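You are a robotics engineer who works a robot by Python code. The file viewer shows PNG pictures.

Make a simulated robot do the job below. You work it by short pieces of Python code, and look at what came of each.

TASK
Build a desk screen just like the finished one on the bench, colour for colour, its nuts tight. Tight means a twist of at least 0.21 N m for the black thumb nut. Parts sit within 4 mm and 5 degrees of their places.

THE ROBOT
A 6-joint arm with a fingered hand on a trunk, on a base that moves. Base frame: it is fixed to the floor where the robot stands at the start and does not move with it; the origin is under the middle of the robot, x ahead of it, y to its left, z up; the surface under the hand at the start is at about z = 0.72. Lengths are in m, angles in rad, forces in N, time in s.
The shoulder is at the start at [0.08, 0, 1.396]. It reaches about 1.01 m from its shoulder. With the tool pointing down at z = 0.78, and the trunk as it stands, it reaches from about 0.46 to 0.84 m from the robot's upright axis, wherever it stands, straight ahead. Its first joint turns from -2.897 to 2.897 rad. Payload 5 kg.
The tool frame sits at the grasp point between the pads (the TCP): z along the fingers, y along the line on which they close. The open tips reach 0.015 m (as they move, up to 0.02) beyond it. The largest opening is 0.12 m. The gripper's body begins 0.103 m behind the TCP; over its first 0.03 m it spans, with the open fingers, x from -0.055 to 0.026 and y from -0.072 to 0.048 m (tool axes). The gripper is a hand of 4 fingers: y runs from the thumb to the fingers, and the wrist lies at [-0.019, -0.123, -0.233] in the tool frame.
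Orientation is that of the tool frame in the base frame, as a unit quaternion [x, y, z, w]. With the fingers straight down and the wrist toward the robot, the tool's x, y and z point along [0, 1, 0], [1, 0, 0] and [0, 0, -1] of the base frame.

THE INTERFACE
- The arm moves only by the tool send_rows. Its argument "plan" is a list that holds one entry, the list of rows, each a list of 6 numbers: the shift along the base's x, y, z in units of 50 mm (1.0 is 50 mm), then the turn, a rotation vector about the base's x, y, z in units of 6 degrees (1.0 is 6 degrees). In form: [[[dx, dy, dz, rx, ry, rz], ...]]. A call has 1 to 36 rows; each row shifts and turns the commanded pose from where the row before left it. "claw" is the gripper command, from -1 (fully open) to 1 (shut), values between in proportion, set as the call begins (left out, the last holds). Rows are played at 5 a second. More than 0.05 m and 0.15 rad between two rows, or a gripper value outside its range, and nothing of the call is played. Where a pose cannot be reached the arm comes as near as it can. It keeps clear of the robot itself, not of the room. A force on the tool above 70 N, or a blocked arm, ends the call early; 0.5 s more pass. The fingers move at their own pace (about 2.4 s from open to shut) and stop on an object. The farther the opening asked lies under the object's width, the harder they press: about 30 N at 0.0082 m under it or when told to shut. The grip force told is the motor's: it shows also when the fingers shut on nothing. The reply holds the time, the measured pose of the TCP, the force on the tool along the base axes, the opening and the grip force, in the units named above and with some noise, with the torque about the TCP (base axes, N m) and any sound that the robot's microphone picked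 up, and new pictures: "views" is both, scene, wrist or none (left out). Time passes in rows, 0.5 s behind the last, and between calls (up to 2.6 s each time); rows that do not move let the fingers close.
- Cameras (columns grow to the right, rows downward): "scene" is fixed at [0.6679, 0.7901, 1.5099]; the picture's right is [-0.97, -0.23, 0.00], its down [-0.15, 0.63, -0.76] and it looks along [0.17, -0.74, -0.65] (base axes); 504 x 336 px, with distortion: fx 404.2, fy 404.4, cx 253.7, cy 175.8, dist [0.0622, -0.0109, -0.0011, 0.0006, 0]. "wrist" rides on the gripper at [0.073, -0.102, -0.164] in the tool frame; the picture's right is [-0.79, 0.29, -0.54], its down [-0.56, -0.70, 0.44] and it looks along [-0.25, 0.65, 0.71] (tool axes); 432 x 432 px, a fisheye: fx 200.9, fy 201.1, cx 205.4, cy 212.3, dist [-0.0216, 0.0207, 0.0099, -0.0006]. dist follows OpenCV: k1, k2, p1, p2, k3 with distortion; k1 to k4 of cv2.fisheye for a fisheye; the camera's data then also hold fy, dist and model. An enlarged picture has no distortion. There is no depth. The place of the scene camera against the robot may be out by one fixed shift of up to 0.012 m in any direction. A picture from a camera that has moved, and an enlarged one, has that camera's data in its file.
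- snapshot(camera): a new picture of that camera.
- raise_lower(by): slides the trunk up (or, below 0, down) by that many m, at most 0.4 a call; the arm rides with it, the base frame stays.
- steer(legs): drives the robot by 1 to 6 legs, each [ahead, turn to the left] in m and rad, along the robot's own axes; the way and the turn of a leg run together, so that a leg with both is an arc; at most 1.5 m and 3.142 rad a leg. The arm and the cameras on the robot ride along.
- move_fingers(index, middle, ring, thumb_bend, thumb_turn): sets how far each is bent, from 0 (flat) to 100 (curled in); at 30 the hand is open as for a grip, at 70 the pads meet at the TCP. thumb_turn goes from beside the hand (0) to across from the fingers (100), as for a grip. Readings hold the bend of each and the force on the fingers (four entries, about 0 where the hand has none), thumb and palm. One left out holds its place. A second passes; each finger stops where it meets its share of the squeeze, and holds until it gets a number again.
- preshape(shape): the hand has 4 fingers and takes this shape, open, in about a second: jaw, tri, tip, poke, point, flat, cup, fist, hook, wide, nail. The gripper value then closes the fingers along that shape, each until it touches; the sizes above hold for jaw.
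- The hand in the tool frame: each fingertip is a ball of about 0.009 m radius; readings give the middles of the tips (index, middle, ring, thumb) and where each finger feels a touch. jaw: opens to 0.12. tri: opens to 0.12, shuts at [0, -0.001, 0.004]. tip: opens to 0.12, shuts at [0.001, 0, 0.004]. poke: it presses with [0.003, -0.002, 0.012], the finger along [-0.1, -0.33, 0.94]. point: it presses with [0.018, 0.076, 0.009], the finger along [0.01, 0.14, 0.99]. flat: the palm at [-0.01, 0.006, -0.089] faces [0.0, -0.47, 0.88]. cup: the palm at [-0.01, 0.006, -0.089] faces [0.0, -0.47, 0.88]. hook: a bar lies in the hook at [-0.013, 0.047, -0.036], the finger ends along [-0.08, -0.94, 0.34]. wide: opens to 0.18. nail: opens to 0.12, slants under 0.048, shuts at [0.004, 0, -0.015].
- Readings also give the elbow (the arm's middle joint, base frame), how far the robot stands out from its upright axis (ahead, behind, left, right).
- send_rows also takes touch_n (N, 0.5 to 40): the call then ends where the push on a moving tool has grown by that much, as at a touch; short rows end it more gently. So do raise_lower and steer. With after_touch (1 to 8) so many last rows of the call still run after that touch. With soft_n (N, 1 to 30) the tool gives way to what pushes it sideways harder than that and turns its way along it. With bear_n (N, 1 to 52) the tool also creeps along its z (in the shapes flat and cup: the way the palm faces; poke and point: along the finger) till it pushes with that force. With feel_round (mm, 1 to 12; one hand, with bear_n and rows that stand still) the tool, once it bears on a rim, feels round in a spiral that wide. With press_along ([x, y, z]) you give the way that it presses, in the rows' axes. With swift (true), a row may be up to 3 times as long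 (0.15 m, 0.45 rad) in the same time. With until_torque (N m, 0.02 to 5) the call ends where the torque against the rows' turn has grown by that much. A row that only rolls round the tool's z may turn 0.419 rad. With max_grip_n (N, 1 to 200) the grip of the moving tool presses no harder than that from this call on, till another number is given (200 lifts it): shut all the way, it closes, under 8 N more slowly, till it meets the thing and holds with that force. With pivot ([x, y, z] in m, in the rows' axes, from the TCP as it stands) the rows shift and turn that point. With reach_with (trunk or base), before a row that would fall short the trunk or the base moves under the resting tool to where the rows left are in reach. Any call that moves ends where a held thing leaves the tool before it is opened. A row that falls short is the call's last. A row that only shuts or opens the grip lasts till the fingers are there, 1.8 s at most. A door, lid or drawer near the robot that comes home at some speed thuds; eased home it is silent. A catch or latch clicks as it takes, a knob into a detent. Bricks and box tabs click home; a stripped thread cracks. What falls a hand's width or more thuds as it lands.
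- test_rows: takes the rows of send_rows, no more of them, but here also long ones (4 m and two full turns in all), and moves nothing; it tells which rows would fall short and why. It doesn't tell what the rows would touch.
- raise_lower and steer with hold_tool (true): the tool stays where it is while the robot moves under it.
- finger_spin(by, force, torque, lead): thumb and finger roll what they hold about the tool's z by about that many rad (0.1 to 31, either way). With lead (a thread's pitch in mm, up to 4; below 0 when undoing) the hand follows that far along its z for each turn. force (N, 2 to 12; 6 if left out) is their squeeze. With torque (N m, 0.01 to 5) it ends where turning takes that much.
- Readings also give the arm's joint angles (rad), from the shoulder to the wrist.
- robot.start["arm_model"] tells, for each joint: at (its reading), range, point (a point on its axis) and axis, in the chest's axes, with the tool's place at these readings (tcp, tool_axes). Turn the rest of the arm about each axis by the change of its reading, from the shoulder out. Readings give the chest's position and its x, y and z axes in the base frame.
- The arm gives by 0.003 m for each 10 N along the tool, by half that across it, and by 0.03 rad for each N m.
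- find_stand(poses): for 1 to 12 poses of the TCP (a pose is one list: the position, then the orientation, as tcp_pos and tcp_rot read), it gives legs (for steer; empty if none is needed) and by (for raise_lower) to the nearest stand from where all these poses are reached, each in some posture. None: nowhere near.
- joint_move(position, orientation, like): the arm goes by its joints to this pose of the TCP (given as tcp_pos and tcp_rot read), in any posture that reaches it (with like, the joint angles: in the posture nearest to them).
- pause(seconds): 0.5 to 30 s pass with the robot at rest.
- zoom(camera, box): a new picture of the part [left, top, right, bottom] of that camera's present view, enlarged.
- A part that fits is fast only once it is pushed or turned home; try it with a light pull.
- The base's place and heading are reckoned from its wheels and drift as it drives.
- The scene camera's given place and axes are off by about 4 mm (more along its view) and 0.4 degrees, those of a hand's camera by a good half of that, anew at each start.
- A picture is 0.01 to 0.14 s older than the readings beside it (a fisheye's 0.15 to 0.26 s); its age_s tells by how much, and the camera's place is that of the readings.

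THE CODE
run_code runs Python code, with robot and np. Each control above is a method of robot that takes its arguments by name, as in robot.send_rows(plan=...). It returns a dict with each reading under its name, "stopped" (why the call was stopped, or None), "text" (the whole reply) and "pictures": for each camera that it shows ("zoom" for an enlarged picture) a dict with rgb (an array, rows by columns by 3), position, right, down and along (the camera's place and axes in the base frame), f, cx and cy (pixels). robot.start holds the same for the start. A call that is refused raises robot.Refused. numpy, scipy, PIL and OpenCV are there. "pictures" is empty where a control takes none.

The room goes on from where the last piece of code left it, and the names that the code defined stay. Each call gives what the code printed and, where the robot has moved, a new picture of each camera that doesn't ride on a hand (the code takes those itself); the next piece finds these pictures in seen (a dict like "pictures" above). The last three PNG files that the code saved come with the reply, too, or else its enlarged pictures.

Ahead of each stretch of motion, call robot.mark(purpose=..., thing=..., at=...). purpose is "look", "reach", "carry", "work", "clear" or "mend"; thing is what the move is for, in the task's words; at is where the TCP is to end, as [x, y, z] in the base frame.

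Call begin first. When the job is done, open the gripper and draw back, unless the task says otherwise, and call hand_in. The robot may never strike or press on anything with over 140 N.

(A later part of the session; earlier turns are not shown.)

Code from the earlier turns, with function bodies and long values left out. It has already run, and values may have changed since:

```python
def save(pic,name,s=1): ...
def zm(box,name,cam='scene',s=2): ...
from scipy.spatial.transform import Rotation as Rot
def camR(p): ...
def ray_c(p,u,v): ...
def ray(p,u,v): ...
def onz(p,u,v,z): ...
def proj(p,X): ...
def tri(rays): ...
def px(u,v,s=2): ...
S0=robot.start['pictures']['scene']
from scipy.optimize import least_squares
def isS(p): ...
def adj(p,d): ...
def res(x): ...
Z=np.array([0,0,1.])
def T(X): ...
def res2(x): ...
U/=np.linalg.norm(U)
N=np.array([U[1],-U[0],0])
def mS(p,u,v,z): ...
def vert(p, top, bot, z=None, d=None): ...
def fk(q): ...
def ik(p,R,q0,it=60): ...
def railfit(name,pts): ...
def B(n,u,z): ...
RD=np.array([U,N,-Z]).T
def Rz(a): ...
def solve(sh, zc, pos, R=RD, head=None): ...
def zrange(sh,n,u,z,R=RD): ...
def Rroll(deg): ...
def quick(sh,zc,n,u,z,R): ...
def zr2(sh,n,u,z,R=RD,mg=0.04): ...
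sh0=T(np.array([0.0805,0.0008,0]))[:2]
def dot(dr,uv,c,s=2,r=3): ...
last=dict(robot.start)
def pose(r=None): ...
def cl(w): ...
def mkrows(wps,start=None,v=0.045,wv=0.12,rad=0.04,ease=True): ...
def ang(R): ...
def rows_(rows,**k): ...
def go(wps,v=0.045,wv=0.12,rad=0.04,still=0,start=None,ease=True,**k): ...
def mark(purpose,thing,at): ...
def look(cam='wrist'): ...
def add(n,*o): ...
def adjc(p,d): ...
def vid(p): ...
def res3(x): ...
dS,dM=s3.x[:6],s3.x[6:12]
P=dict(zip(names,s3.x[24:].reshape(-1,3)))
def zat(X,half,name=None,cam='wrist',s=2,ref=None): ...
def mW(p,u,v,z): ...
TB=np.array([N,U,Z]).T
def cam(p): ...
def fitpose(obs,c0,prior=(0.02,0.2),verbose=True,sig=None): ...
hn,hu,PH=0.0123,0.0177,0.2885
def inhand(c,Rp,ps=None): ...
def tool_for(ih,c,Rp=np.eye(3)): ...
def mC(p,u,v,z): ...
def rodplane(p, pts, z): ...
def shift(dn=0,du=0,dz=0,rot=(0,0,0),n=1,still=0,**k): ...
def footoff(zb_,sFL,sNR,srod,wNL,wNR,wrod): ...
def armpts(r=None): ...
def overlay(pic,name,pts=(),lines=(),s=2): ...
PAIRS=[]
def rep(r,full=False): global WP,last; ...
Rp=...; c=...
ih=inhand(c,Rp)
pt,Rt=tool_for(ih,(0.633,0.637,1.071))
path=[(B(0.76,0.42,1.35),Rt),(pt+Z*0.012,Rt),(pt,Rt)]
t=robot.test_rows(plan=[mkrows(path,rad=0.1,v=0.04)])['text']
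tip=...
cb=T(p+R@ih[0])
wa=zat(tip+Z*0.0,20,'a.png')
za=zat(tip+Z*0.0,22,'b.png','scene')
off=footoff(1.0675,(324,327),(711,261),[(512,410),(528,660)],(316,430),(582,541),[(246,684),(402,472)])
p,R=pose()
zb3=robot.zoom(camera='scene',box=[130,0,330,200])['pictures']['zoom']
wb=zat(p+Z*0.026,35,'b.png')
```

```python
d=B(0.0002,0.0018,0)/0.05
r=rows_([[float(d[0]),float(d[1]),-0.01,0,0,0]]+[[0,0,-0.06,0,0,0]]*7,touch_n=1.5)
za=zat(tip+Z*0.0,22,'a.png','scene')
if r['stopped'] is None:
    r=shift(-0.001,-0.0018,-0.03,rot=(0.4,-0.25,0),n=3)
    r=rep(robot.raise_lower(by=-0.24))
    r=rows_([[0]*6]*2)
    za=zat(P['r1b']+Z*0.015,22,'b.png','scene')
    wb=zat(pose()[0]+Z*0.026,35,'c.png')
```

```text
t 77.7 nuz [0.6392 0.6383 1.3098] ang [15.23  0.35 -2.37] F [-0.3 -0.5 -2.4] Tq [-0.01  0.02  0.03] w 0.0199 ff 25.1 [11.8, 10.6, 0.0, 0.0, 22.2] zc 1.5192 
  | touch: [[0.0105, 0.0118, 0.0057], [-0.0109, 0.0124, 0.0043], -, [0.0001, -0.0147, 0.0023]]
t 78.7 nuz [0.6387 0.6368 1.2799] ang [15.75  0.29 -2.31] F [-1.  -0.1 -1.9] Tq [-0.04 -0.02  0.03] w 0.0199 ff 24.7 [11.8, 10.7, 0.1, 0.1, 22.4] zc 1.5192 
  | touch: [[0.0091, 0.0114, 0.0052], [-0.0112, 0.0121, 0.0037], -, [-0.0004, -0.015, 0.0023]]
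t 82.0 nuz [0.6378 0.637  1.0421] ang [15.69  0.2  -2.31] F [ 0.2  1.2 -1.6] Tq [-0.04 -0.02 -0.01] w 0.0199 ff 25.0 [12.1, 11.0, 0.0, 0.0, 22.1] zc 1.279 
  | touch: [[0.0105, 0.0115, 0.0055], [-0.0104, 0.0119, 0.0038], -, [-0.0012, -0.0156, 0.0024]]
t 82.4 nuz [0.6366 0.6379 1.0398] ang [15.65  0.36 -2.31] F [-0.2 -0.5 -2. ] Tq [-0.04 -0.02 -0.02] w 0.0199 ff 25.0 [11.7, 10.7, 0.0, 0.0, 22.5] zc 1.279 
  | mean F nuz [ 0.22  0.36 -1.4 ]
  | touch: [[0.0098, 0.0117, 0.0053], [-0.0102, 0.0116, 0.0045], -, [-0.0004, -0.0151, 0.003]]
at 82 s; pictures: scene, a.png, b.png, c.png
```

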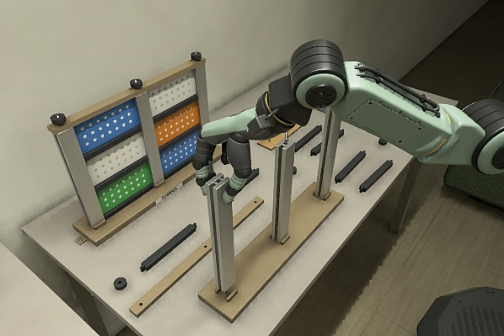

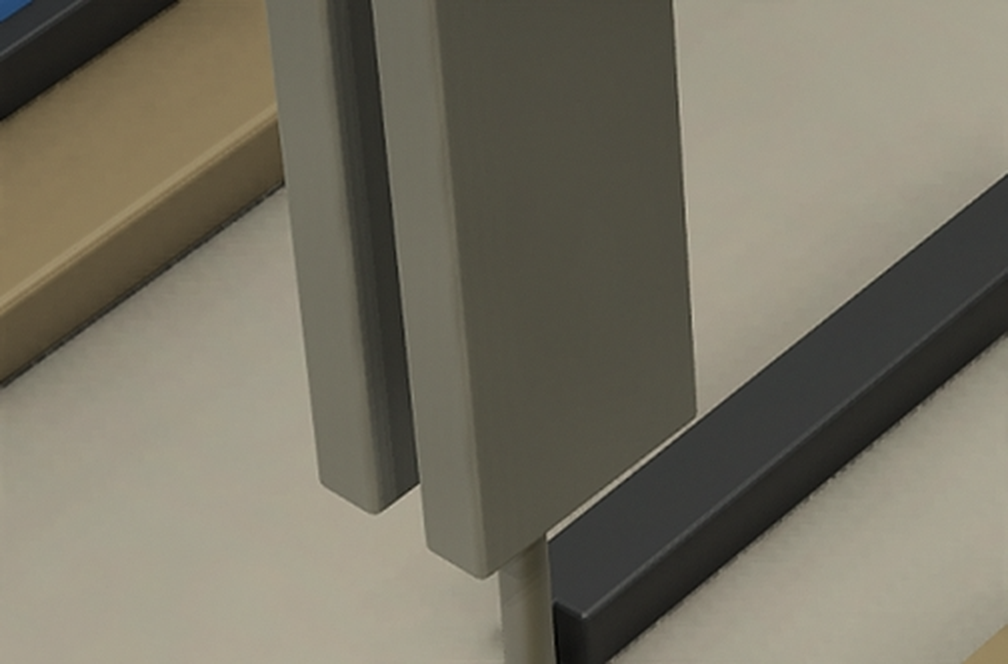

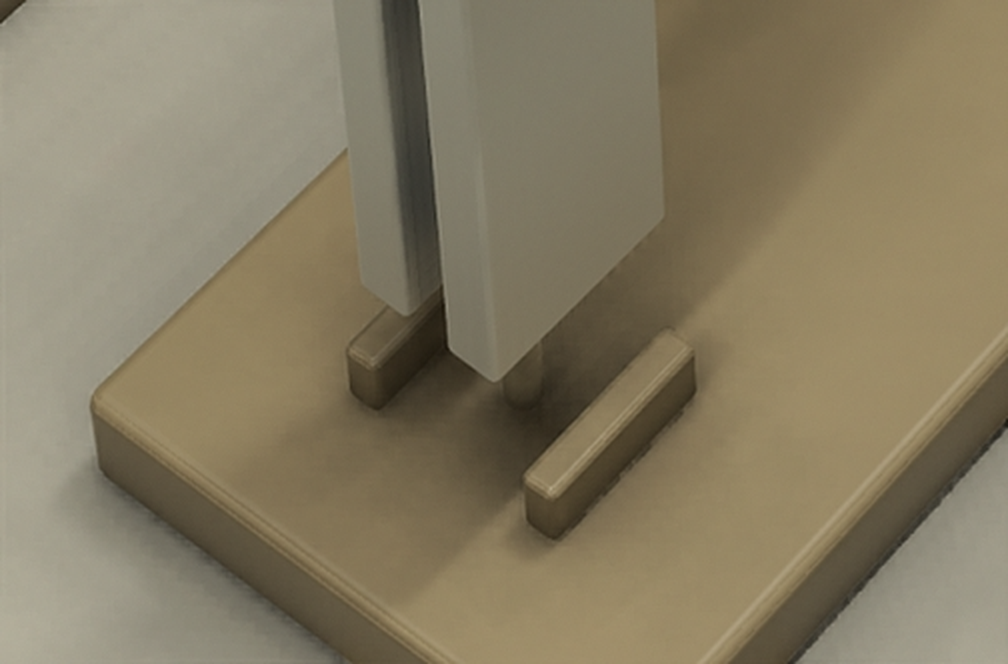

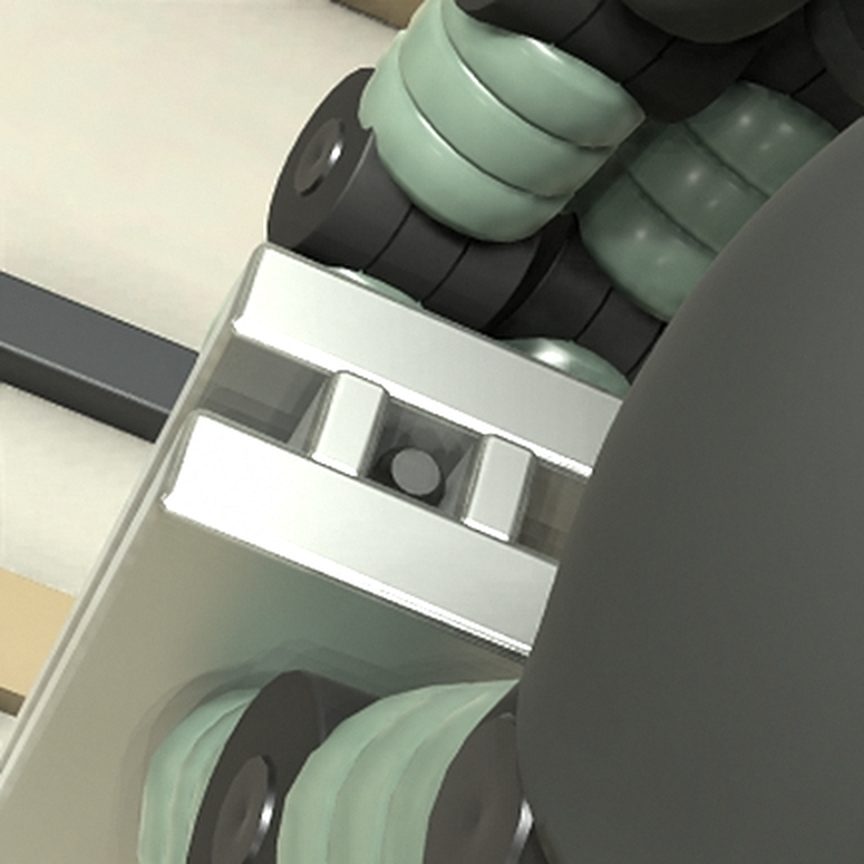

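```python
a,b=mC(za,495,383,0.7765),mC(za,665,217,0.7765);yw=np.degrees(np.arctan2(-(a-b)[0],(a-b)[1]));print(a,b,yw)
a,b=mC(wb,163,504,1.065),mC(wb,530,659,1.065);yw2=np.degrees(np.arctan2(-(a-b)[0],(a-b)[1]));print(yw2)
yc=-(yw+yw2)/2
r=rows_([[0,0,-0.1,0,0,float(yc/6/3)]]*3+[[0,0,-0.1,0,0,0]]*2+[[0,0,-0.05,0,0,0]]*7,touch_n=3)
za=zat(P['r1b']+Z*0.015,22,'b.png','scene')
```

```text
[0.6211 0.6541 0.7765] [0.6203 0.6189 0.7765] -1.2709729729441301
-0.8456442908910636
t 85.3 nuz [0.6372 0.6365 1.0038] ang [15.72  0.45 -1.48] F [-0.9 -0.3 -2.3] Tq [0.   0.   0.01] w 0.0201 ff 25.4 [12.0, 10.7, 0.0, 0.1, 22.6] zc 1.2789 STOP
  | touch: [[0.0106, 0.0109, 0.0048], [-0.0114, 0.0118, 0.0038], -, [-0.0015, -0.0146, 0.0029]]
  | stopped in row 12: the force on the tool changed by as much as was asked; the commanded pose now lies on the row's line, as far along as the tool got
at 85 s; pictures: scene, b.png
```

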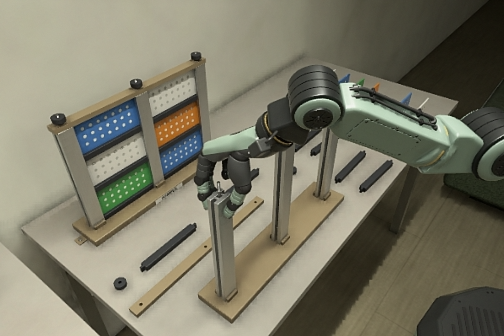

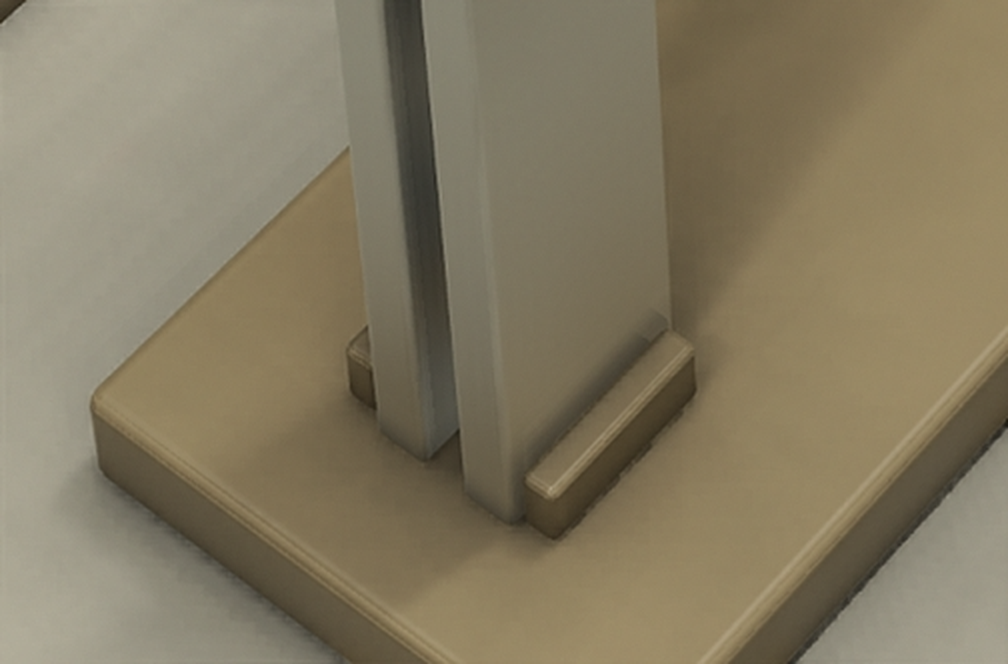

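```python
hN=np.arctan2(N[1],N[0])
def emu(axis,head_deg,zc,n,u,z,R=RD):
    # pose as it would stand against the robot, put into the present robot's frame
    Rb=Rz(hN+np.radians(head_deg));pl=Rb.T@(B(n,u,z)-B(axis[0],axis[1],0));pl[2]+=last['chest position'][2]-zc
    return [float(x) for x in np.r_[pl,Rot.from_matrix(Rb.T@R).as_quat()]]
for name,axis,hd,zc,pt in [('A RB1',(0.128,0.2),90,1.28,(0.843,0.348,0.737)),('A bayR lo',(0.128,0.2),90,1.28,(0.634,0.35,0.755)),('A bayR hi',(0.128,0.2),90,1.55,(0.634,0.35,1.08)),('A park',(0.128,0.2),90,1.28,(0.70,0.08,0.735)),
   ('B pw1',(0.128,-0.08),90,1.3,(0.572,-0.24,0.795)),('B pw1 up',(0.128,-0.08),90,1.5,(0.572,-0.24,1.0)),('B pw2',(0.128,-0.08),90,1.15,(0.931,-0.24,0.795)),('B R4',(0.128,-0.08),90,1.3,(0.557,0.06,0.737))]:
    r_=robot.find_stand(poses=[emu(axis,hd,zc,*pt)]);print(name,r_['text'][:200])
```

```text
A RB1 legs: [[0.0, -1.571], [0.075, 0.0], [0.0, 1.571]]
by: 0.0
A bayR lo legs: []
by: 0.0
A bayR hi legs: []
by: 0.0
A park legs: []
by: 0.0
B pw1 legs: [[-0.075, 0.0]]
by: 0.0
B pw1 up legs: [[-0.075, 0.0]]
by: 0.0
B pw2 legs: [[0.0, -1.571], [0.15, 0.0], [0.0, 1.571]]
by: 0.0
B R4 legs: []
by: 0.0
at 85 s; pictures: scene
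```

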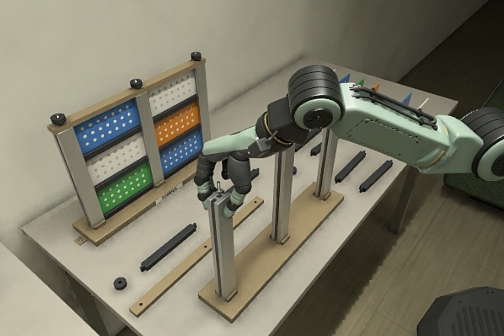

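```python
def testpose(e,via=()):
    p,R=pose();rows=[]
    for w in list(via)+[e]:
        p2=np.array(w[:3]);R2=Rot.from_quat(w[3:]).as_matrix()
        rows.append([float(x) for x in np.r_[(p2-p)/0.05,Rot.from_matrix(R2@R.T).as_rotvec()/np.radians(6)]]);p,R=p2,R2
    return robot.test_rows(plan=[rows])['text'].split('\nfingertips')[0]
mid=[0.65,-0.1,0.85]+list(Rot.from_matrix(RD).as_quat())
for name,axis,hd,zc,pt in [('A RB1',(0.128,0.2),90,1.28,(0.843,0.348,0.737)),('A RB2',(0.128,0.2),90,1.25,(0.835,0.6,0.737)),('A bayR hi',(0.128,0.2),90,1.55,(0.634,0.35,1.08)),
   ('B pw1',(0.128,-0.08),90,1.3,(0.572,-0.24,0.795)),('B pw2',(0.128,-0.08),90,1.15,(0.931,-0.24,0.795))]:
    print(name,testpose(emu(axis,hd,zc,*pt),[mid,emu(axis,hd,zc,0.7,0.3,zc-0.55)]))
```

```text
A RB1 every row is in reach
A RB2 every row is in reach
A bayR hi every row is in reach
B pw1 would fall short: row 3 (row 3: the arm would meet the robot's body; short by 0.043 m and 0.0 rad; no clear posture reaches the last pose from here; it does with the base -0.1 m ahead and 0.0 to the left; it does with the tool turned by [0.0, 0.262, 0.0] rad about the base axes; with reach_with the robot looks for a place from which the rows are in reach)
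B pw2 every row is in reach
at 85 s; pictures: scene
```

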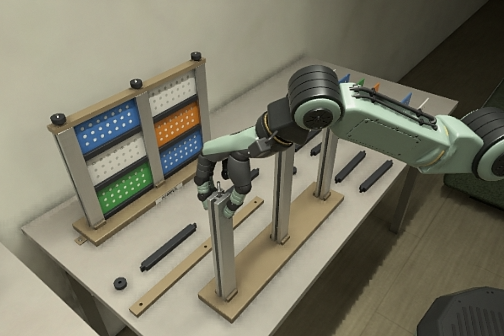

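```python
p,R=pose()
mark('clear','post',p+Z*0.085)
r=rows_([[0]*6],claw=cl(0.046))
over=B(0.835,0.348,1.11)
path=[(p+Z*0.105,R),(B(0.76,0.52,1.125),Rroll(8)),(over,RD)]
t=robot.test_rows(plan=[mkrows(path,rad=0.025)])['text'];print(t)
if t.startswith('every'):
    mark('reach','rail',B(0.843,0.348,0.737))
    r=go(path,rad=0.025,v=0.04)
    print(last['elbow'],last['stands out'])
    Wpre=WP
    r=rep(robot.steer(legs=[[0.25,1.138]],hold_tool=True),True)
    save(WP,'a.png',2)
```

```text
t 86.8 nuz [0.6373 0.6366 1.0036] ang [15.72  0.45 -1.48] F [ 0.1  0.4 -0.3] Tq [ 0.01  0.02 -0.01] w 0.0465 ff 0.0 [0.2, 0.1, 0.0, 0.0, 0.1] zc 1.279 
  | mean F nuz [ 0.02 -0.   -0.22]
every row is in reach
fingertips at the last pose, as now bent (base frame): [[0.938, -0.038, 1.105], [0.929, -0.058, 1.105], [0.883, -0.061, 1.176], [0.874, -0.02, 1.107]]
t 90.0 nuz [0.8358 0.3476 1.1093] ang [0.28 0.23 0.01] F [0.1 0.2 0.3] Tq [ 0.06 -0.01  0.02] w 0.0464 ff 0.0 [0.1, 0.1, 0.0, 0.0, 0.0] zc 1.279 
[0.4796, -0.0014, 1.1877] [0.974, 0.296, 0.338, 0.338]
t 99.7 nuz [0.8409 0.336  1.1092] ang [ 0.22  0.13 -1.07] F [1.  0.7 0.3] Tq [ 0.03 -0.03 -0.01] w 0.0464 ff 0.1 [0.0, 0.0, 0.0, 0.0, 0.1] zc 1.2787 
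  | t: 99.7
  | tcp_pos: [0.9043, -0.0471, 1.1092]
  | tcp_rot: [0.847, 0.531, 0.001, -0.002]
  | wrist_force: [1.2, 0.2, 0.3]
  | ft_torque: [0.01, -0.04, -0.01]
  | gripper_width: 0.0464
  | finger_force: 0.1
  | shape: tri
  | bend: [55.0, 55.0, 95.0, 54.0, 100.0]
  | finger forces: [0.0, 0.0, 0.0, 0.0, 0.1, 0.1]
  | fingertips: [[0.0116, 0.032, 0.0048], [-0.0114, 0.0315, 0.0052], [-0.0329, -0.0078, -0.0664], [0.0002, -0.0342, 0.0032]]
  | joint angles: [1.487, 0.99, 0.0, 1.541, -0.049, -1.888, 0.051]
  | elbow: [0.5734, 0.067, 1.086]
  | trunk travel left (down, up): [-0.558, 0.282]
  | robot x, y, heading: [0.2013, 0.1259, 1.116]
  | stands out: [0.296, 0.296, 0.338, 0.785]
  | chest position: [0.2014, 0.1257, 1.2787]
  | chest axes: [[0.4364, 0.8998, 0.0001], [-0.8998, 0.4364, 0.0003], [0.0002, -0.0002, 1.0]]
at 100 s; pictures: scene, a.png
```

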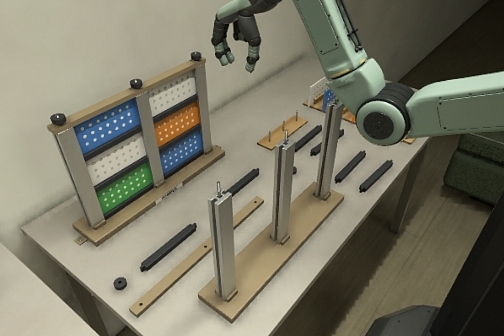

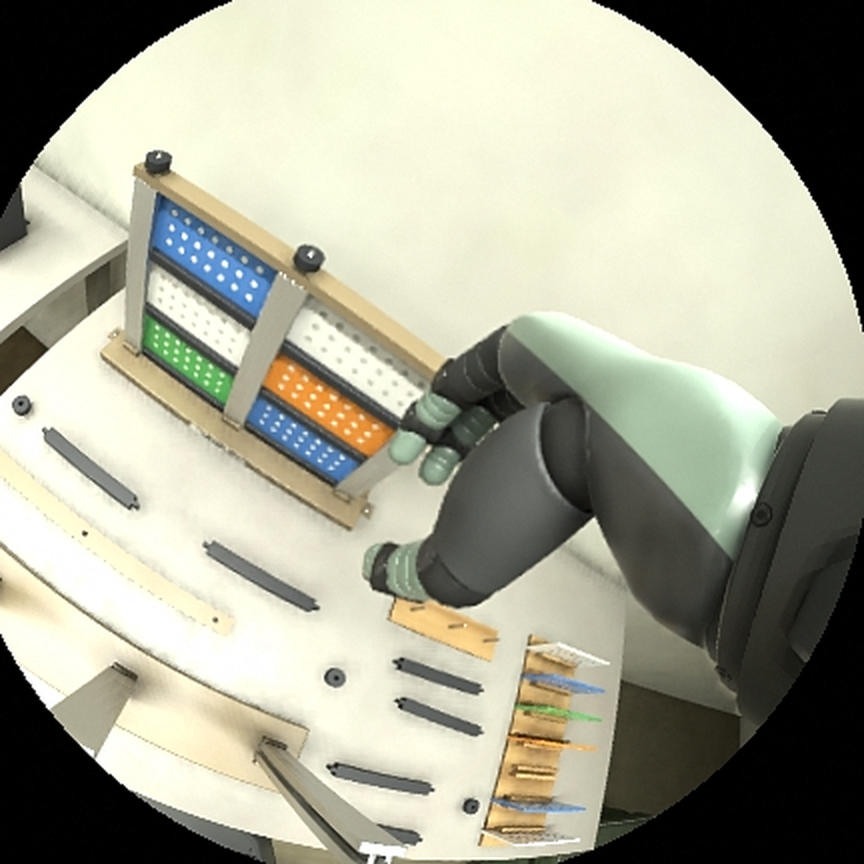

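```python
la=zat((P['d3']+P['d10'])/2+U*0.0,55,'a.png',ref=WP)
lb=zat(B(0.80,0.28,0.735),45,'b.png',ref=WP)
lc=zat(B(0.80,0.62,0.735),32,'c.png',ref=WP)
```

```text
at 100 s; pictures: a.png, b.png, c.png
```

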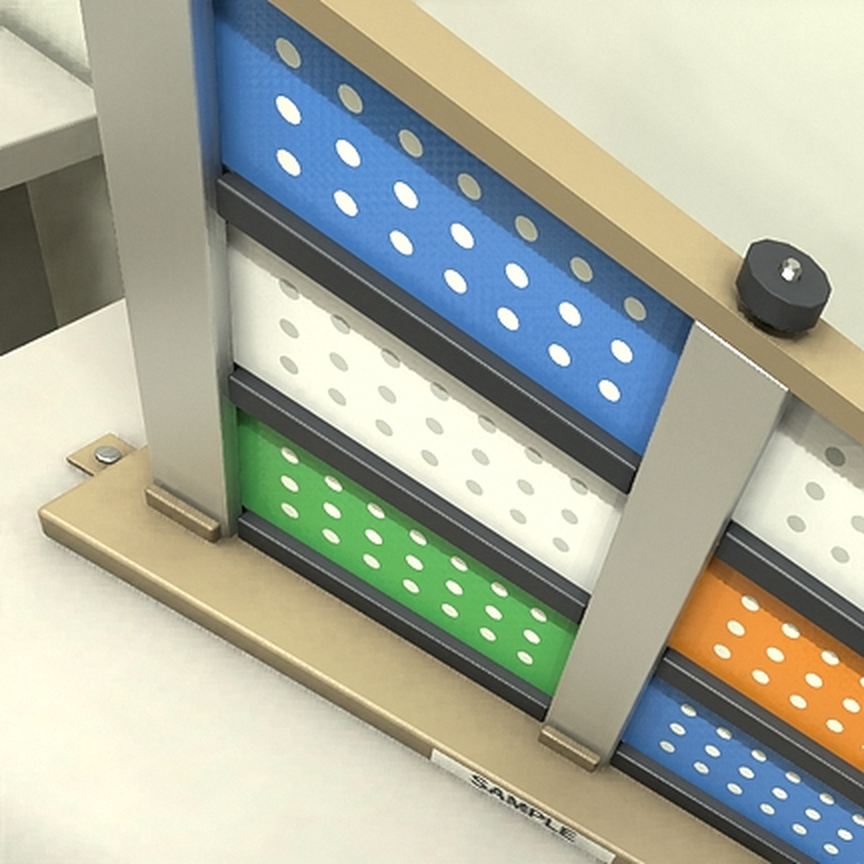

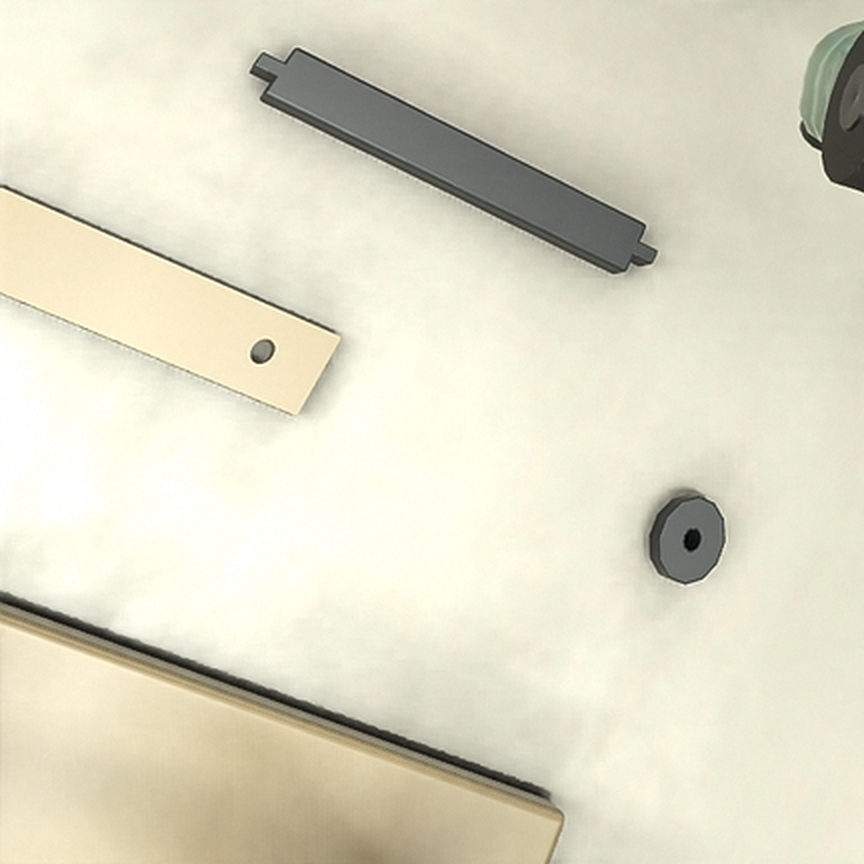

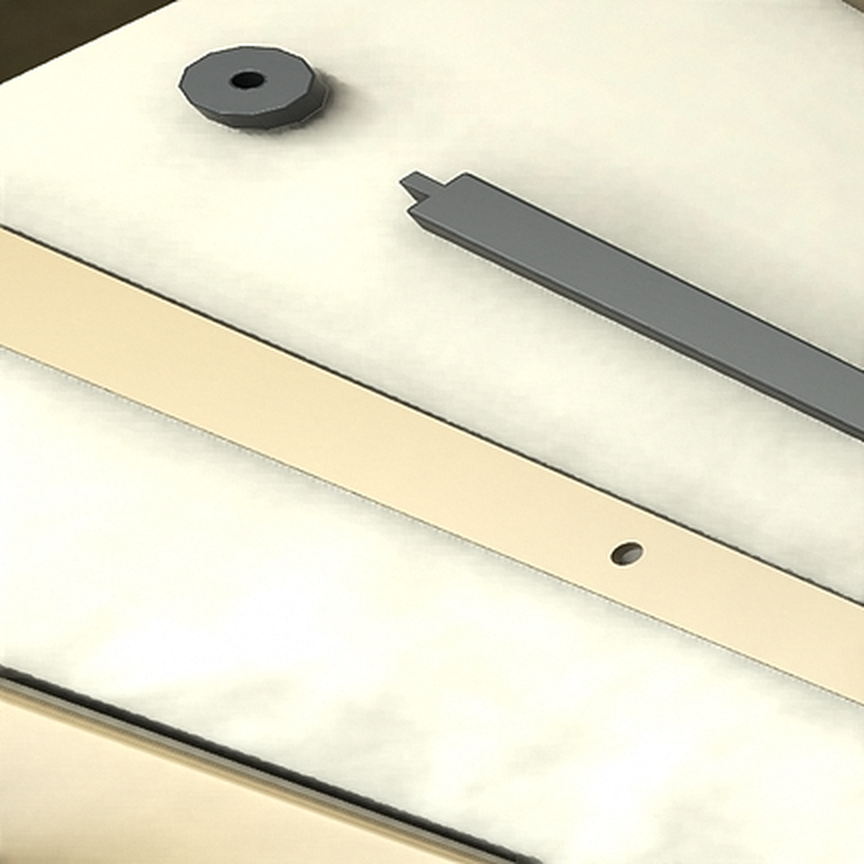

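```python
def camfit(obs,free=(0,1,2,3,4,5),base=None):
    # correction of the wrist camera (shift, turn about the camera) in (n,u,z)
    def mk(p,x):
        d=np.zeros(6);d[list(free)]=x
        return adj(adjc(p,dM) if base is None else base(p),np.r_[TB@d[:3],TB@d[3:]])
    f=lambda x:np.concatenate([proj(mk(p,x),X)[0]-px(u,v) for X,p,u,v in obs])
    s=least_squares(f,np.zeros(len(free)),x_scale=0.001);d=np.zeros(6);d[list(free)]=s.x
    print('shift',d[:3],'turn deg',np.degrees(d[3:]).round(2),'rms px',np.sqrt(np.mean(s.fun**2)).round(2));return d
LO=[(P['d1'],la,288,52),(P['d2'],la,288,161),(P['d3'],la,635,308),(P['d4'],la,609,390),(P['d5'],la,835,456),(P['d6'],la,796,523),(P['d9'],la,290,510),(P['d10'],la,525,658),
    (P['h3'],lb,262,351),(P['nutB'],lb,692,539),(P['barFR'],lb,340,337),(P['barNR'],lb,297,415),(P['nutA'],lc,247,80),(P['h2'],lc,627,553)]
d6=camfit(LO);d3=camfit(LO,(0,1,5))
print(np.mean([a for a,b in PAIRS],0),np.std([a for a,b in PAIRS],0))
```

```text
shift [-0.0051  0.0068  0.0014] turn deg [-0.1  -0.13  1.03] rms px 0.41
shift [-0.0034  0.0063  0.    ] turn deg [0.  0.  1.1] rms px 0.93
[ 0.0721 -0.1012 -0.1647] [0.001  0.0011 0.0007]
at 100 s; pictures: none, as the robot has not moved
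```

```python
Rw=np.eye(3);tw=np.zeros(3)
def setdrift(pic,d):
    global Rw,tw
    c=adjc(pic,dM)['position'];Rw=Rz(d[5]);tw=c+TB@np.array([d[0],d[1],d[2]])-Rw@c
setdrift(la,[-0.0045,0.0066,0.0007,0,0,np.radians(1.05)])
def cam(p):
    if isS(p): return adj(p,dS)
    q=adjc(p,dM);q['position']=Rw@q['position']+tw
    for k in('right','down','along'): q[k]=Rw@q[k]
    return q
def pose(r=None):
    r=last if r is None else r
    return Rw@np.array(r['tcp_pos'],float)+tw,Rw@Rot.from_quat(r['tcp_rot']).as_matrix()
def toodo(rows): return [[float(x) for x in np.r_[Rw.T@np.array(w[:3],float),Rw.T@np.array(w[3:],float)]] for w in rows]
def rows_(rows,**k): return rep(robot.send_rows(plan=[toodo(rows)],**k))
def test(path,**k): 
    t=robot.test_rows(plan=[toodo(mkrows(path,**k))])['text'].split('\nfingertips')[0]
    if not t.startswith('every'): print(t)
    return t.startswith('every')
def rep(r,full=False):
    global last,WP
    last=r
    WP=r['pictures'].get('wrist') or look()
    p,R=np.array(r['tcp_pos'],float),Rot.from_quat(r['tcp_rot']).as_matrix()
    PAIRS.append((R.T@(WP['position']-p),R.T@camR(WP)));p,R=pose()
    print('t',r['t'],'nuz',T(p),'ang',ang(R).round(2),'F',T(np.array(r['wrist_force'])).round(1),'Tq',T(np.array(r['ft_torque'])).round(2),'w',r['gripper_width'],'ff',r['finger_force'],r['finger forces'][:5],'zc',r['chest position'][2],'STOP' if r['stopped'] else '')
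    known=('t:','tcp_','wrist_force','ft_torque','gripper_width','finger_force','shape','bend','finger forces','fingertips','joint angles','elbow','trunk travel','robot x','stands out','chest','joints allow')
    for l in r['text'].split('\n'):
        if l.startswith('mean force'): print('  | mean F nuz',T(np.array(eval(l.split(':')[1]))).round(2))
        elif full or (l.strip() and not l.startswith(known)): print('  |',l[:160])
    return r
def zat(X,half,name=None,cam_='wrist',s=2,ref=None):
    base=(WP if cam_=='wrist' else S0) if ref is None else ref
    c=proj(cam(base),X)[0]
    hx=half if cam_=='wrist' else half*1.5
    W_,H_=(432,432) if cam_=='wrist' else (504,336)
    box=[int(max(0,c[0]-hx)),int(max(0,c[1]-half)),int(min(W_,c[0]+hx)),int(min(H_,c[1]+half))]
    z=robot.zoom(camera=cam_,box=box)['pictures']['zoom']
    if name: save(z,name,s)
    return z
def shoulder():
    return T(Rw@(np.array(last['chest position'])+0.08*np.array(last['chest axes'][0]))+tw)
print('shoulder',shoulder(),T(pose()[0]),ang(pose()[1]))
zr=0.738
railfit('RB1',[mC(lb,u,v,zr) for u,v in [(297,47),(274,82),(626,263),(646,223)]])
print([mC(lb,u,v,zr) for u,v in [(297,47),(274,82),(626,263),(646,223),(264,51),(658,253)]])
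print('RB2',[mC(lc,u,v,zr) for u,v in [(466,172),(407,209),(415,171),(864,373)]])
zR=zat(B(0.843,0.333,0.738),30,'a.png','scene')
sh=shoulder()[:2]
def armclear(sh,zc,n,u,z,R):
    q=quick(sh,zc,n,u,z,R);E,W=q[2],q[3]
    out=[]
    for pu in(0.2363,0.436,0.6365):
        pts=np.linspace(E,W,60);dn=np.maximum(np.abs(pts[:,0]-0.6335)-0.0125,0);du=np.maximum(np.abs(pts[:,1]-pu)-0.018,0);dz=np.maximum(pts[:,2]-1.05,0)
        out.append(round(float(np.sqrt(dn**2+du**2+dz**2).min()),3))
    return np.round(q[:2],2),out,E.round(3)
print(armclear(sh,1.279,0.843,0.348,0.737,RD))
for roll in(0,5): print(armclear(sh,1.25,0.835,0.619,0.737,Rroll(roll)))
print(armclear(sh,1.25,0.79,0.567,0.735,RD))
```

```text
shoulder [0.1297 0.274  1.2794] [0.8377 0.3444 1.1099] [ 0.2189  0.1333 -0.0208]
RB1 [0.8483 0.3379 0.738 ] yaw -0.18 len 0.1587
[array([0.8557, 0.4175, 0.738 ]), array([0.8413, 0.417 , 0.738 ]), array([0.8396, 0.259 , 0.738 ]), array([0.8564, 0.2582, 0.738 ]), array([0.8493, 0.4267, 0.738 ]), array([0.8483, 0.2479, 0.738 ])]
RB2 [array([0.8452, 0.696 , 0.738 ]), array([0.8267, 0.6963, 0.738 ]), array([0.8382, 0.7055, 0.738 ]), array([0.8449, 0.5534, 0.738 ])]
(array([0.95, 1.08]), [0.065, 0.096, 0.295], array([0.38 , 0.297, 0.956]))
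(array([0.55, 1.03]), [0.257, 0.083, 0.049], array([0.415, 0.433, 1.004]))
(array([0.62, 1.01]), [0.246, 0.069, 0.065], array([0.41 , 0.421, 0.991]))
(array([0.97, 1.2 ]), [0.24, 0.063, 0.074], array([0.364, 0.393, 0.936]))
at 100 s; pictures: a.png
```

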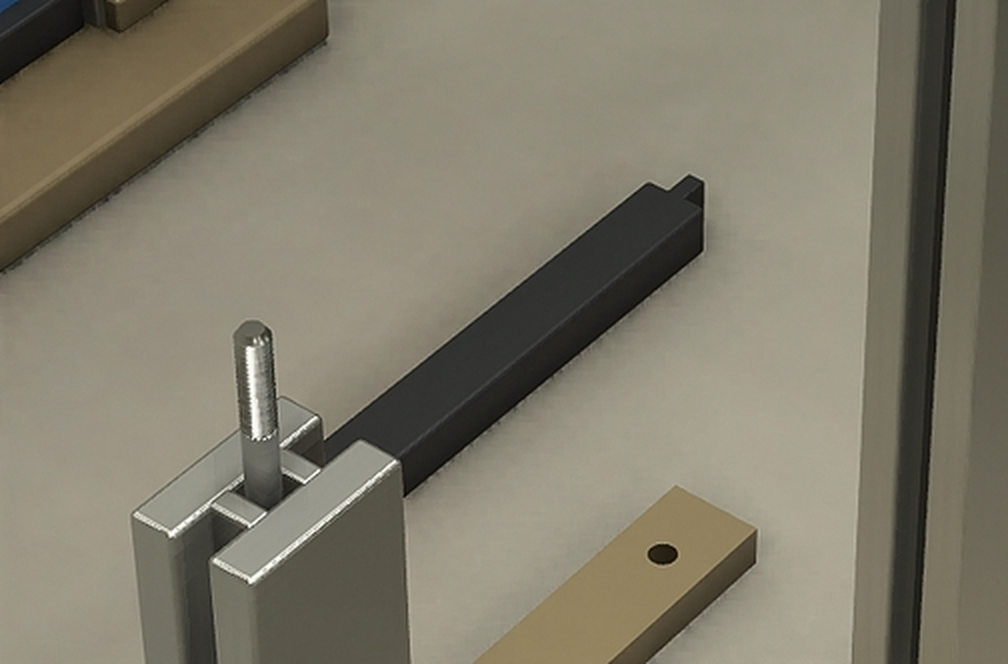

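```python
print(tri([ray(cam(zR),*px(648,182)),ray(cam(lb),*px(646,223))]),T(tri([ray(cam(zR),*px(703,205)),ray(cam(lb),*px(626,263))])[0]),mC(zR,648,182,0.737),mC(zR,703,205,0.737))
def Rt_(roll=0,pitch=0,yaw=0): return Rz(np.radians(yaw))@Rot.from_rotvec(U*np.radians(pitch)).as_matrix()@Rroll(roll)
Rr=Rt_(0,-1.5,0)
path=[(B(0.8478,0.352,1.05),Rr),(B(0.8478,0.352,0.772),Rr)]
if test(path):
    r=go(path,v=0.035,claw=cl(0.036),still=1)
    print(armpts()[0][4]@Rw.T@TB+T(tw))
    wa=zat(B(0.8478,0.34,0.737),100,'a.png')
    zs=zat(B(0.68,0.33,0.95),50,'b.png','scene')
```

```text
(array([ 0.8856, -0.1246,  0.7373]), [0.0003, 0.0003]) [0.8384 0.2583 0.7386] [0.8564 0.2574 0.737 ] [0.8386 0.2558 0.737 ]
t 102.5 nuz [0.8474 0.3512 0.773 ] ang [-0.18 -1.37  0.08] F [-0.2  0.8 -0.1] Tq [-0.01 -0.05  0.02] w 0.0355 ff 0.1 [0.1, 0.1, 0.1, 0.0, 0.0] zc 1.2787 
[0.7189 0.3297 1.0036]
at 102 s; pictures: scene, a.png, b.png
```

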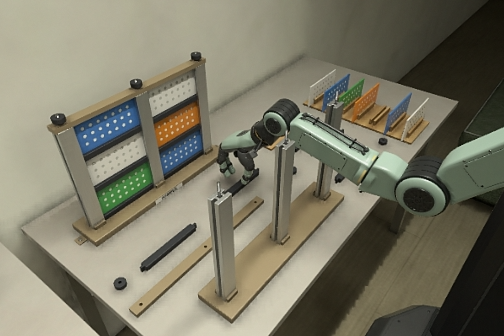

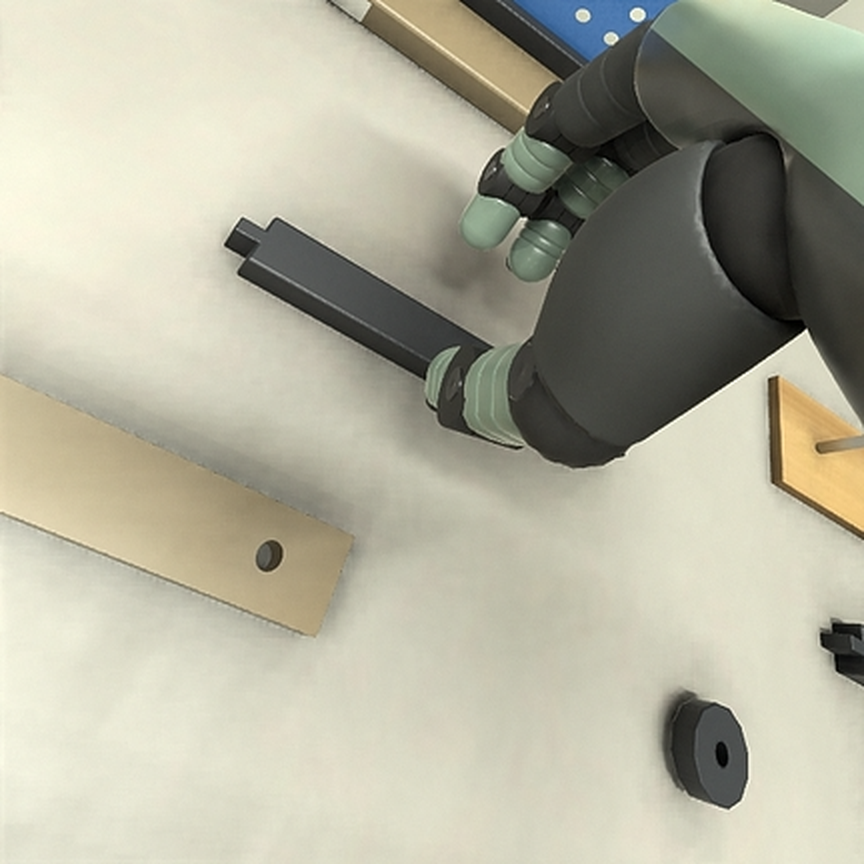

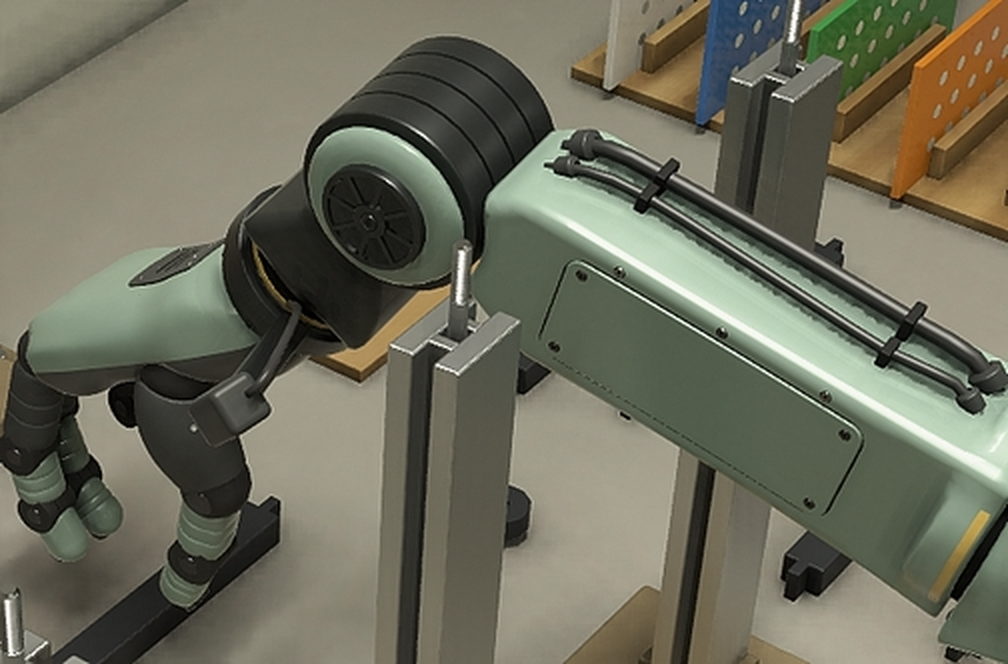

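```python
print([mC(wa,u,v,0.7375) for u,v in [(275,217),(247,260),(486,344),(430,363)]],mC(wa,269,555,0.7327),mC(wa,722,754,0.7372))
a=np.array([mC(wa,u,v,0.7375) for u,v in [(275,217),(247,260)]]).mean(0)
p,R=pose();dn=a[0]+0.0005-T(p)[0];print('dn',dn)
r=shift(dn,0,-0.027,n=3)
r=shift(0,0,-0.016,n=8,touch_n=1.5)
print(r['fingertips'])
```

```text
[array([0.8524, 0.4223, 0.7375]), array([0.8337, 0.4217, 0.7375]), array([0.8532, 0.3308, 0.7375]), array([0.835 , 0.3494, 0.7375])] [0.765  0.3715 0.7327] [0.766  0.1972 0.7372]
dn -0.0038728790835048654
t 104.1 nuz [0.8434 0.3517 0.7466] ang [-0.18 -1.37  0.08] F [ 0.  -0.1 -0.1] Tq [ 0.    0.01 -0.05] w 0.0355 ff 0.1 [0.0, 0.0, 0.0, 0.0, 0.0] zc 1.2787 
t 105.8 nuz [0.8434 0.3521 0.7376] ang [-0.18 -1.37  0.08] F [ 0.2  0.1 -0.4] Tq [ 0.01 -0.    0.02] w 0.0355 ff 0.0 [0.0, 0.0, 0.0, 0.0, 0.3] zc 1.2787 STOP
  | touch: [-, -, -, [0.005, -0.0332, 0.0152]]
  | stopped in row 6: the force on the tool changed by as much as was asked; the commanded pose now lies on the row's line, as far along as the tool got
[[0.0107, 0.0266, 0.0048], [-0.0117, 0.0273, 0.0036], [-0.0327, -0.0076, -0.0652], [0.0009, -0.0281, 0.0042]]
at 106 s; pictures: scene
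```

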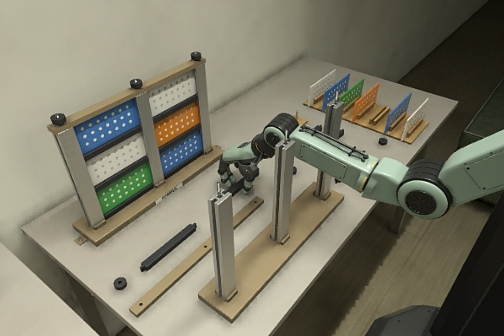

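```python
wa=zat(B(0.80,0.33,0.737),110,'a.png')
zs=zat(B(0.8478,0.35,0.745),22,'b.png','scene')
print(wa['age_s'])
```

```text
0.234
at 106 s; pictures: a.png, b.png
```

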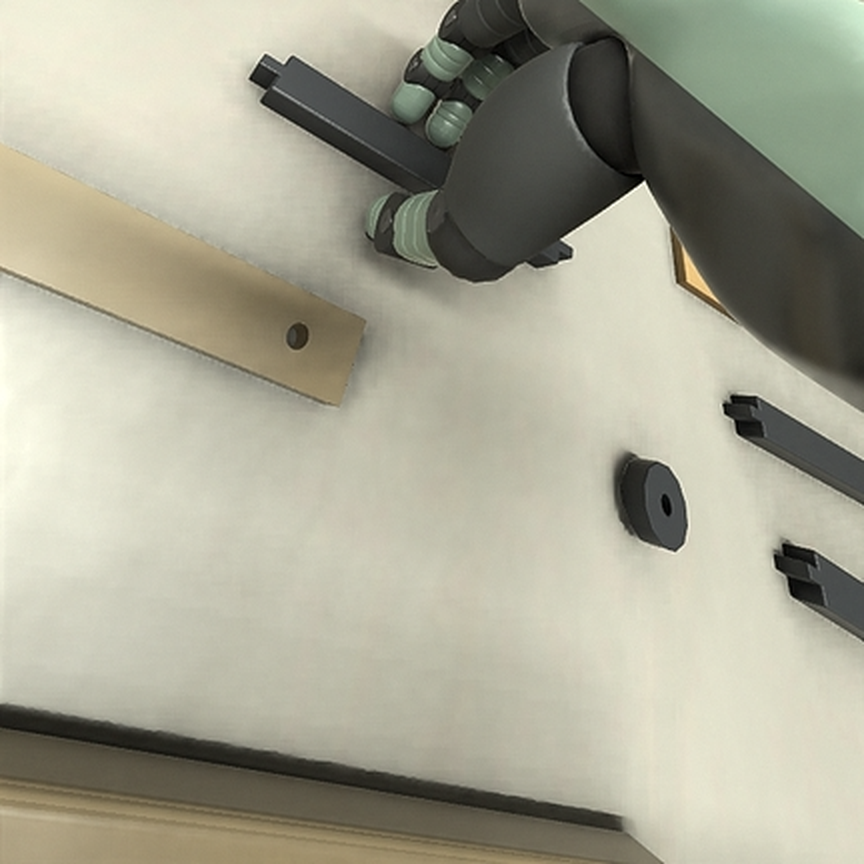

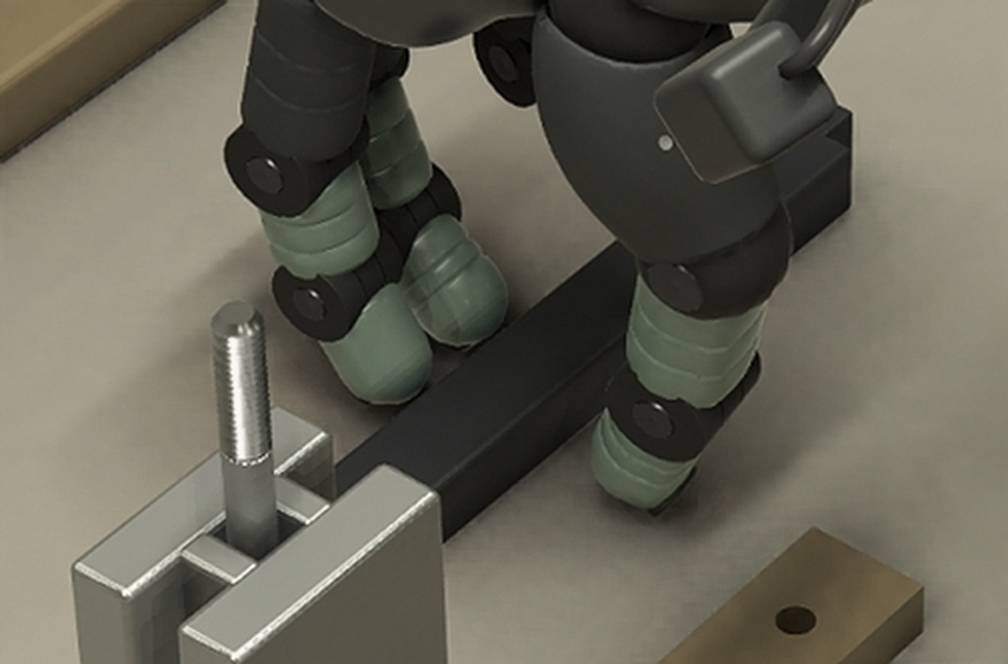

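```python
print([mC(wa,u,v,0.7375) for u,v in [(291,55),(270,88)]],mC(wa,297,336,0.7327),mC(wa,667,505,0.7372),mC(wa,365,320,0.7327),mC(wa,340,407,0.7327),T(P['barFR']),T(P['barNR']))
d=camfit([(P['h3'],wa,297,336),(P['nutB'],wa,667,505),(P['barFR'],wa,365,320),(P['barNR'],wa,340,407),(B(0.8565,0.4175,0.7375),wa,291,55),(B(0.8385,0.4175,0.7375),wa,270,88)],base=cam)
d=camfit([(P['h3'],wa,297,336),(P['nutB'],wa,667,505),(P['barFR'],wa,365,320),(P['barNR'],wa,340,407),(B(0.8565,0.4175,0.7375),wa,291,55),(B(0.8385,0.4175,0.7375),wa,270,88)],(0,1,2),base=cam)
p,R=pose();ft=np.array(last['fingertips'])
overlay(zs,'b.png',[(p+R@f,'red') for f in ft]+[(p+R@np.array([0.073,-0.102,-0.164]),'cyan')])
overlay(wa,'a.png',[(p+R@f,'red') for f in ft])
```

```text
[array([0.8544, 0.4208, 0.7375]), array([0.8355, 0.4202, 0.7375])] [0.7655 0.3688 0.7327] [0.7669 0.1898 0.7372] [0.7787 0.3475 0.7327] [0.7531 0.3462 0.7327] [0.7787 0.3436 0.7323] [0.7527 0.3441 0.7324]
shift [-0.0027 -0.0029  0.0012] turn deg [ 0.35 -1.09 -0.55] rms px 0.5
shift [-0.0003 -0.0023  0.002 ] turn deg [0. 0. 0.] rms px 1.22
at 106 s; pictures: b.png, a.png
```

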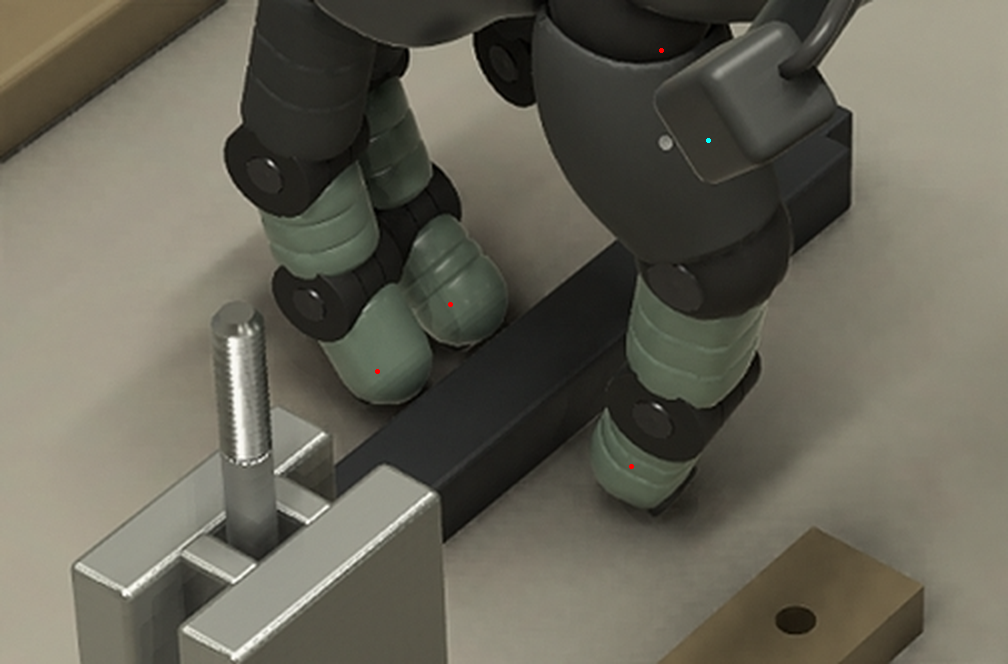

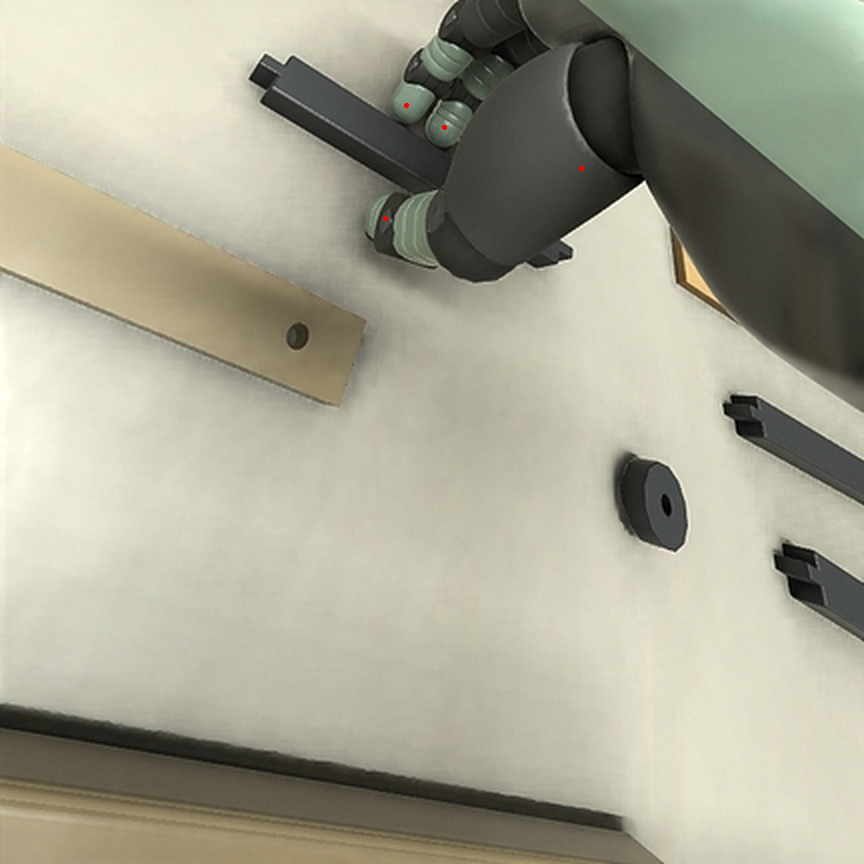

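```python
r=rows_([[0]*6]*2,claw=1,max_grip_n=15)
print(r['fingertips'])
if 0.010<r['gripper_width']<0.022:
    mark('carry','rail',B(0.634,0.35,0.757))
    r=shift(0,0,0.05,n=3,still=2)
    wa=zat(pose()[0]+U*0.03,70,'a.png')
    zs=zat(pose()[0]-U*0.02,30,'b.png','scene')
```

```text
t 107.3 nuz [0.8437 0.3527 0.7369] ang [-0.18 -1.37  0.08] F [ 1.  -0.3  0.2] Tq [-0.01 -0.    0.04] w 0.0162 ff 14.9 [5.8, 7.5, 0.1, 0.1, 13.5] zc 1.2787 
  | mean F nuz [-0.05 -0.16  0.9 ]
  | touch: [[0.011, 0.0106, 0.004], [-0.0103, 0.0104, 0.0043], -, [0.0015, -0.0102, 0.0037]]
[[0.011, 0.0173, 0.0038], [-0.0111, 0.0167, 0.0039], [-0.0334, -0.0078, -0.0687], [-0.0005, -0.0173, 0.0038]]
t 108.5 nuz [0.8448 0.3536 0.7868] ang [-0.18 -1.37  0.08] F [-0.1  0.   0. ] Tq [ 0.    0.01 -0.02] w 0.0144 ff 14.8 [6.8, 7.2, 0.0, 0.0, 14.0] zc 1.2787 
  | mean F nuz [-0.16 -0.54 -0.1 ]
  | touch: [[0.0107, 0.0098, 0.005], [-0.0118, 0.0099, 0.0044], -, [-0.0001, -0.0104, 0.0036]]
at 109 s; pictures: scene, a.png, b.png
```

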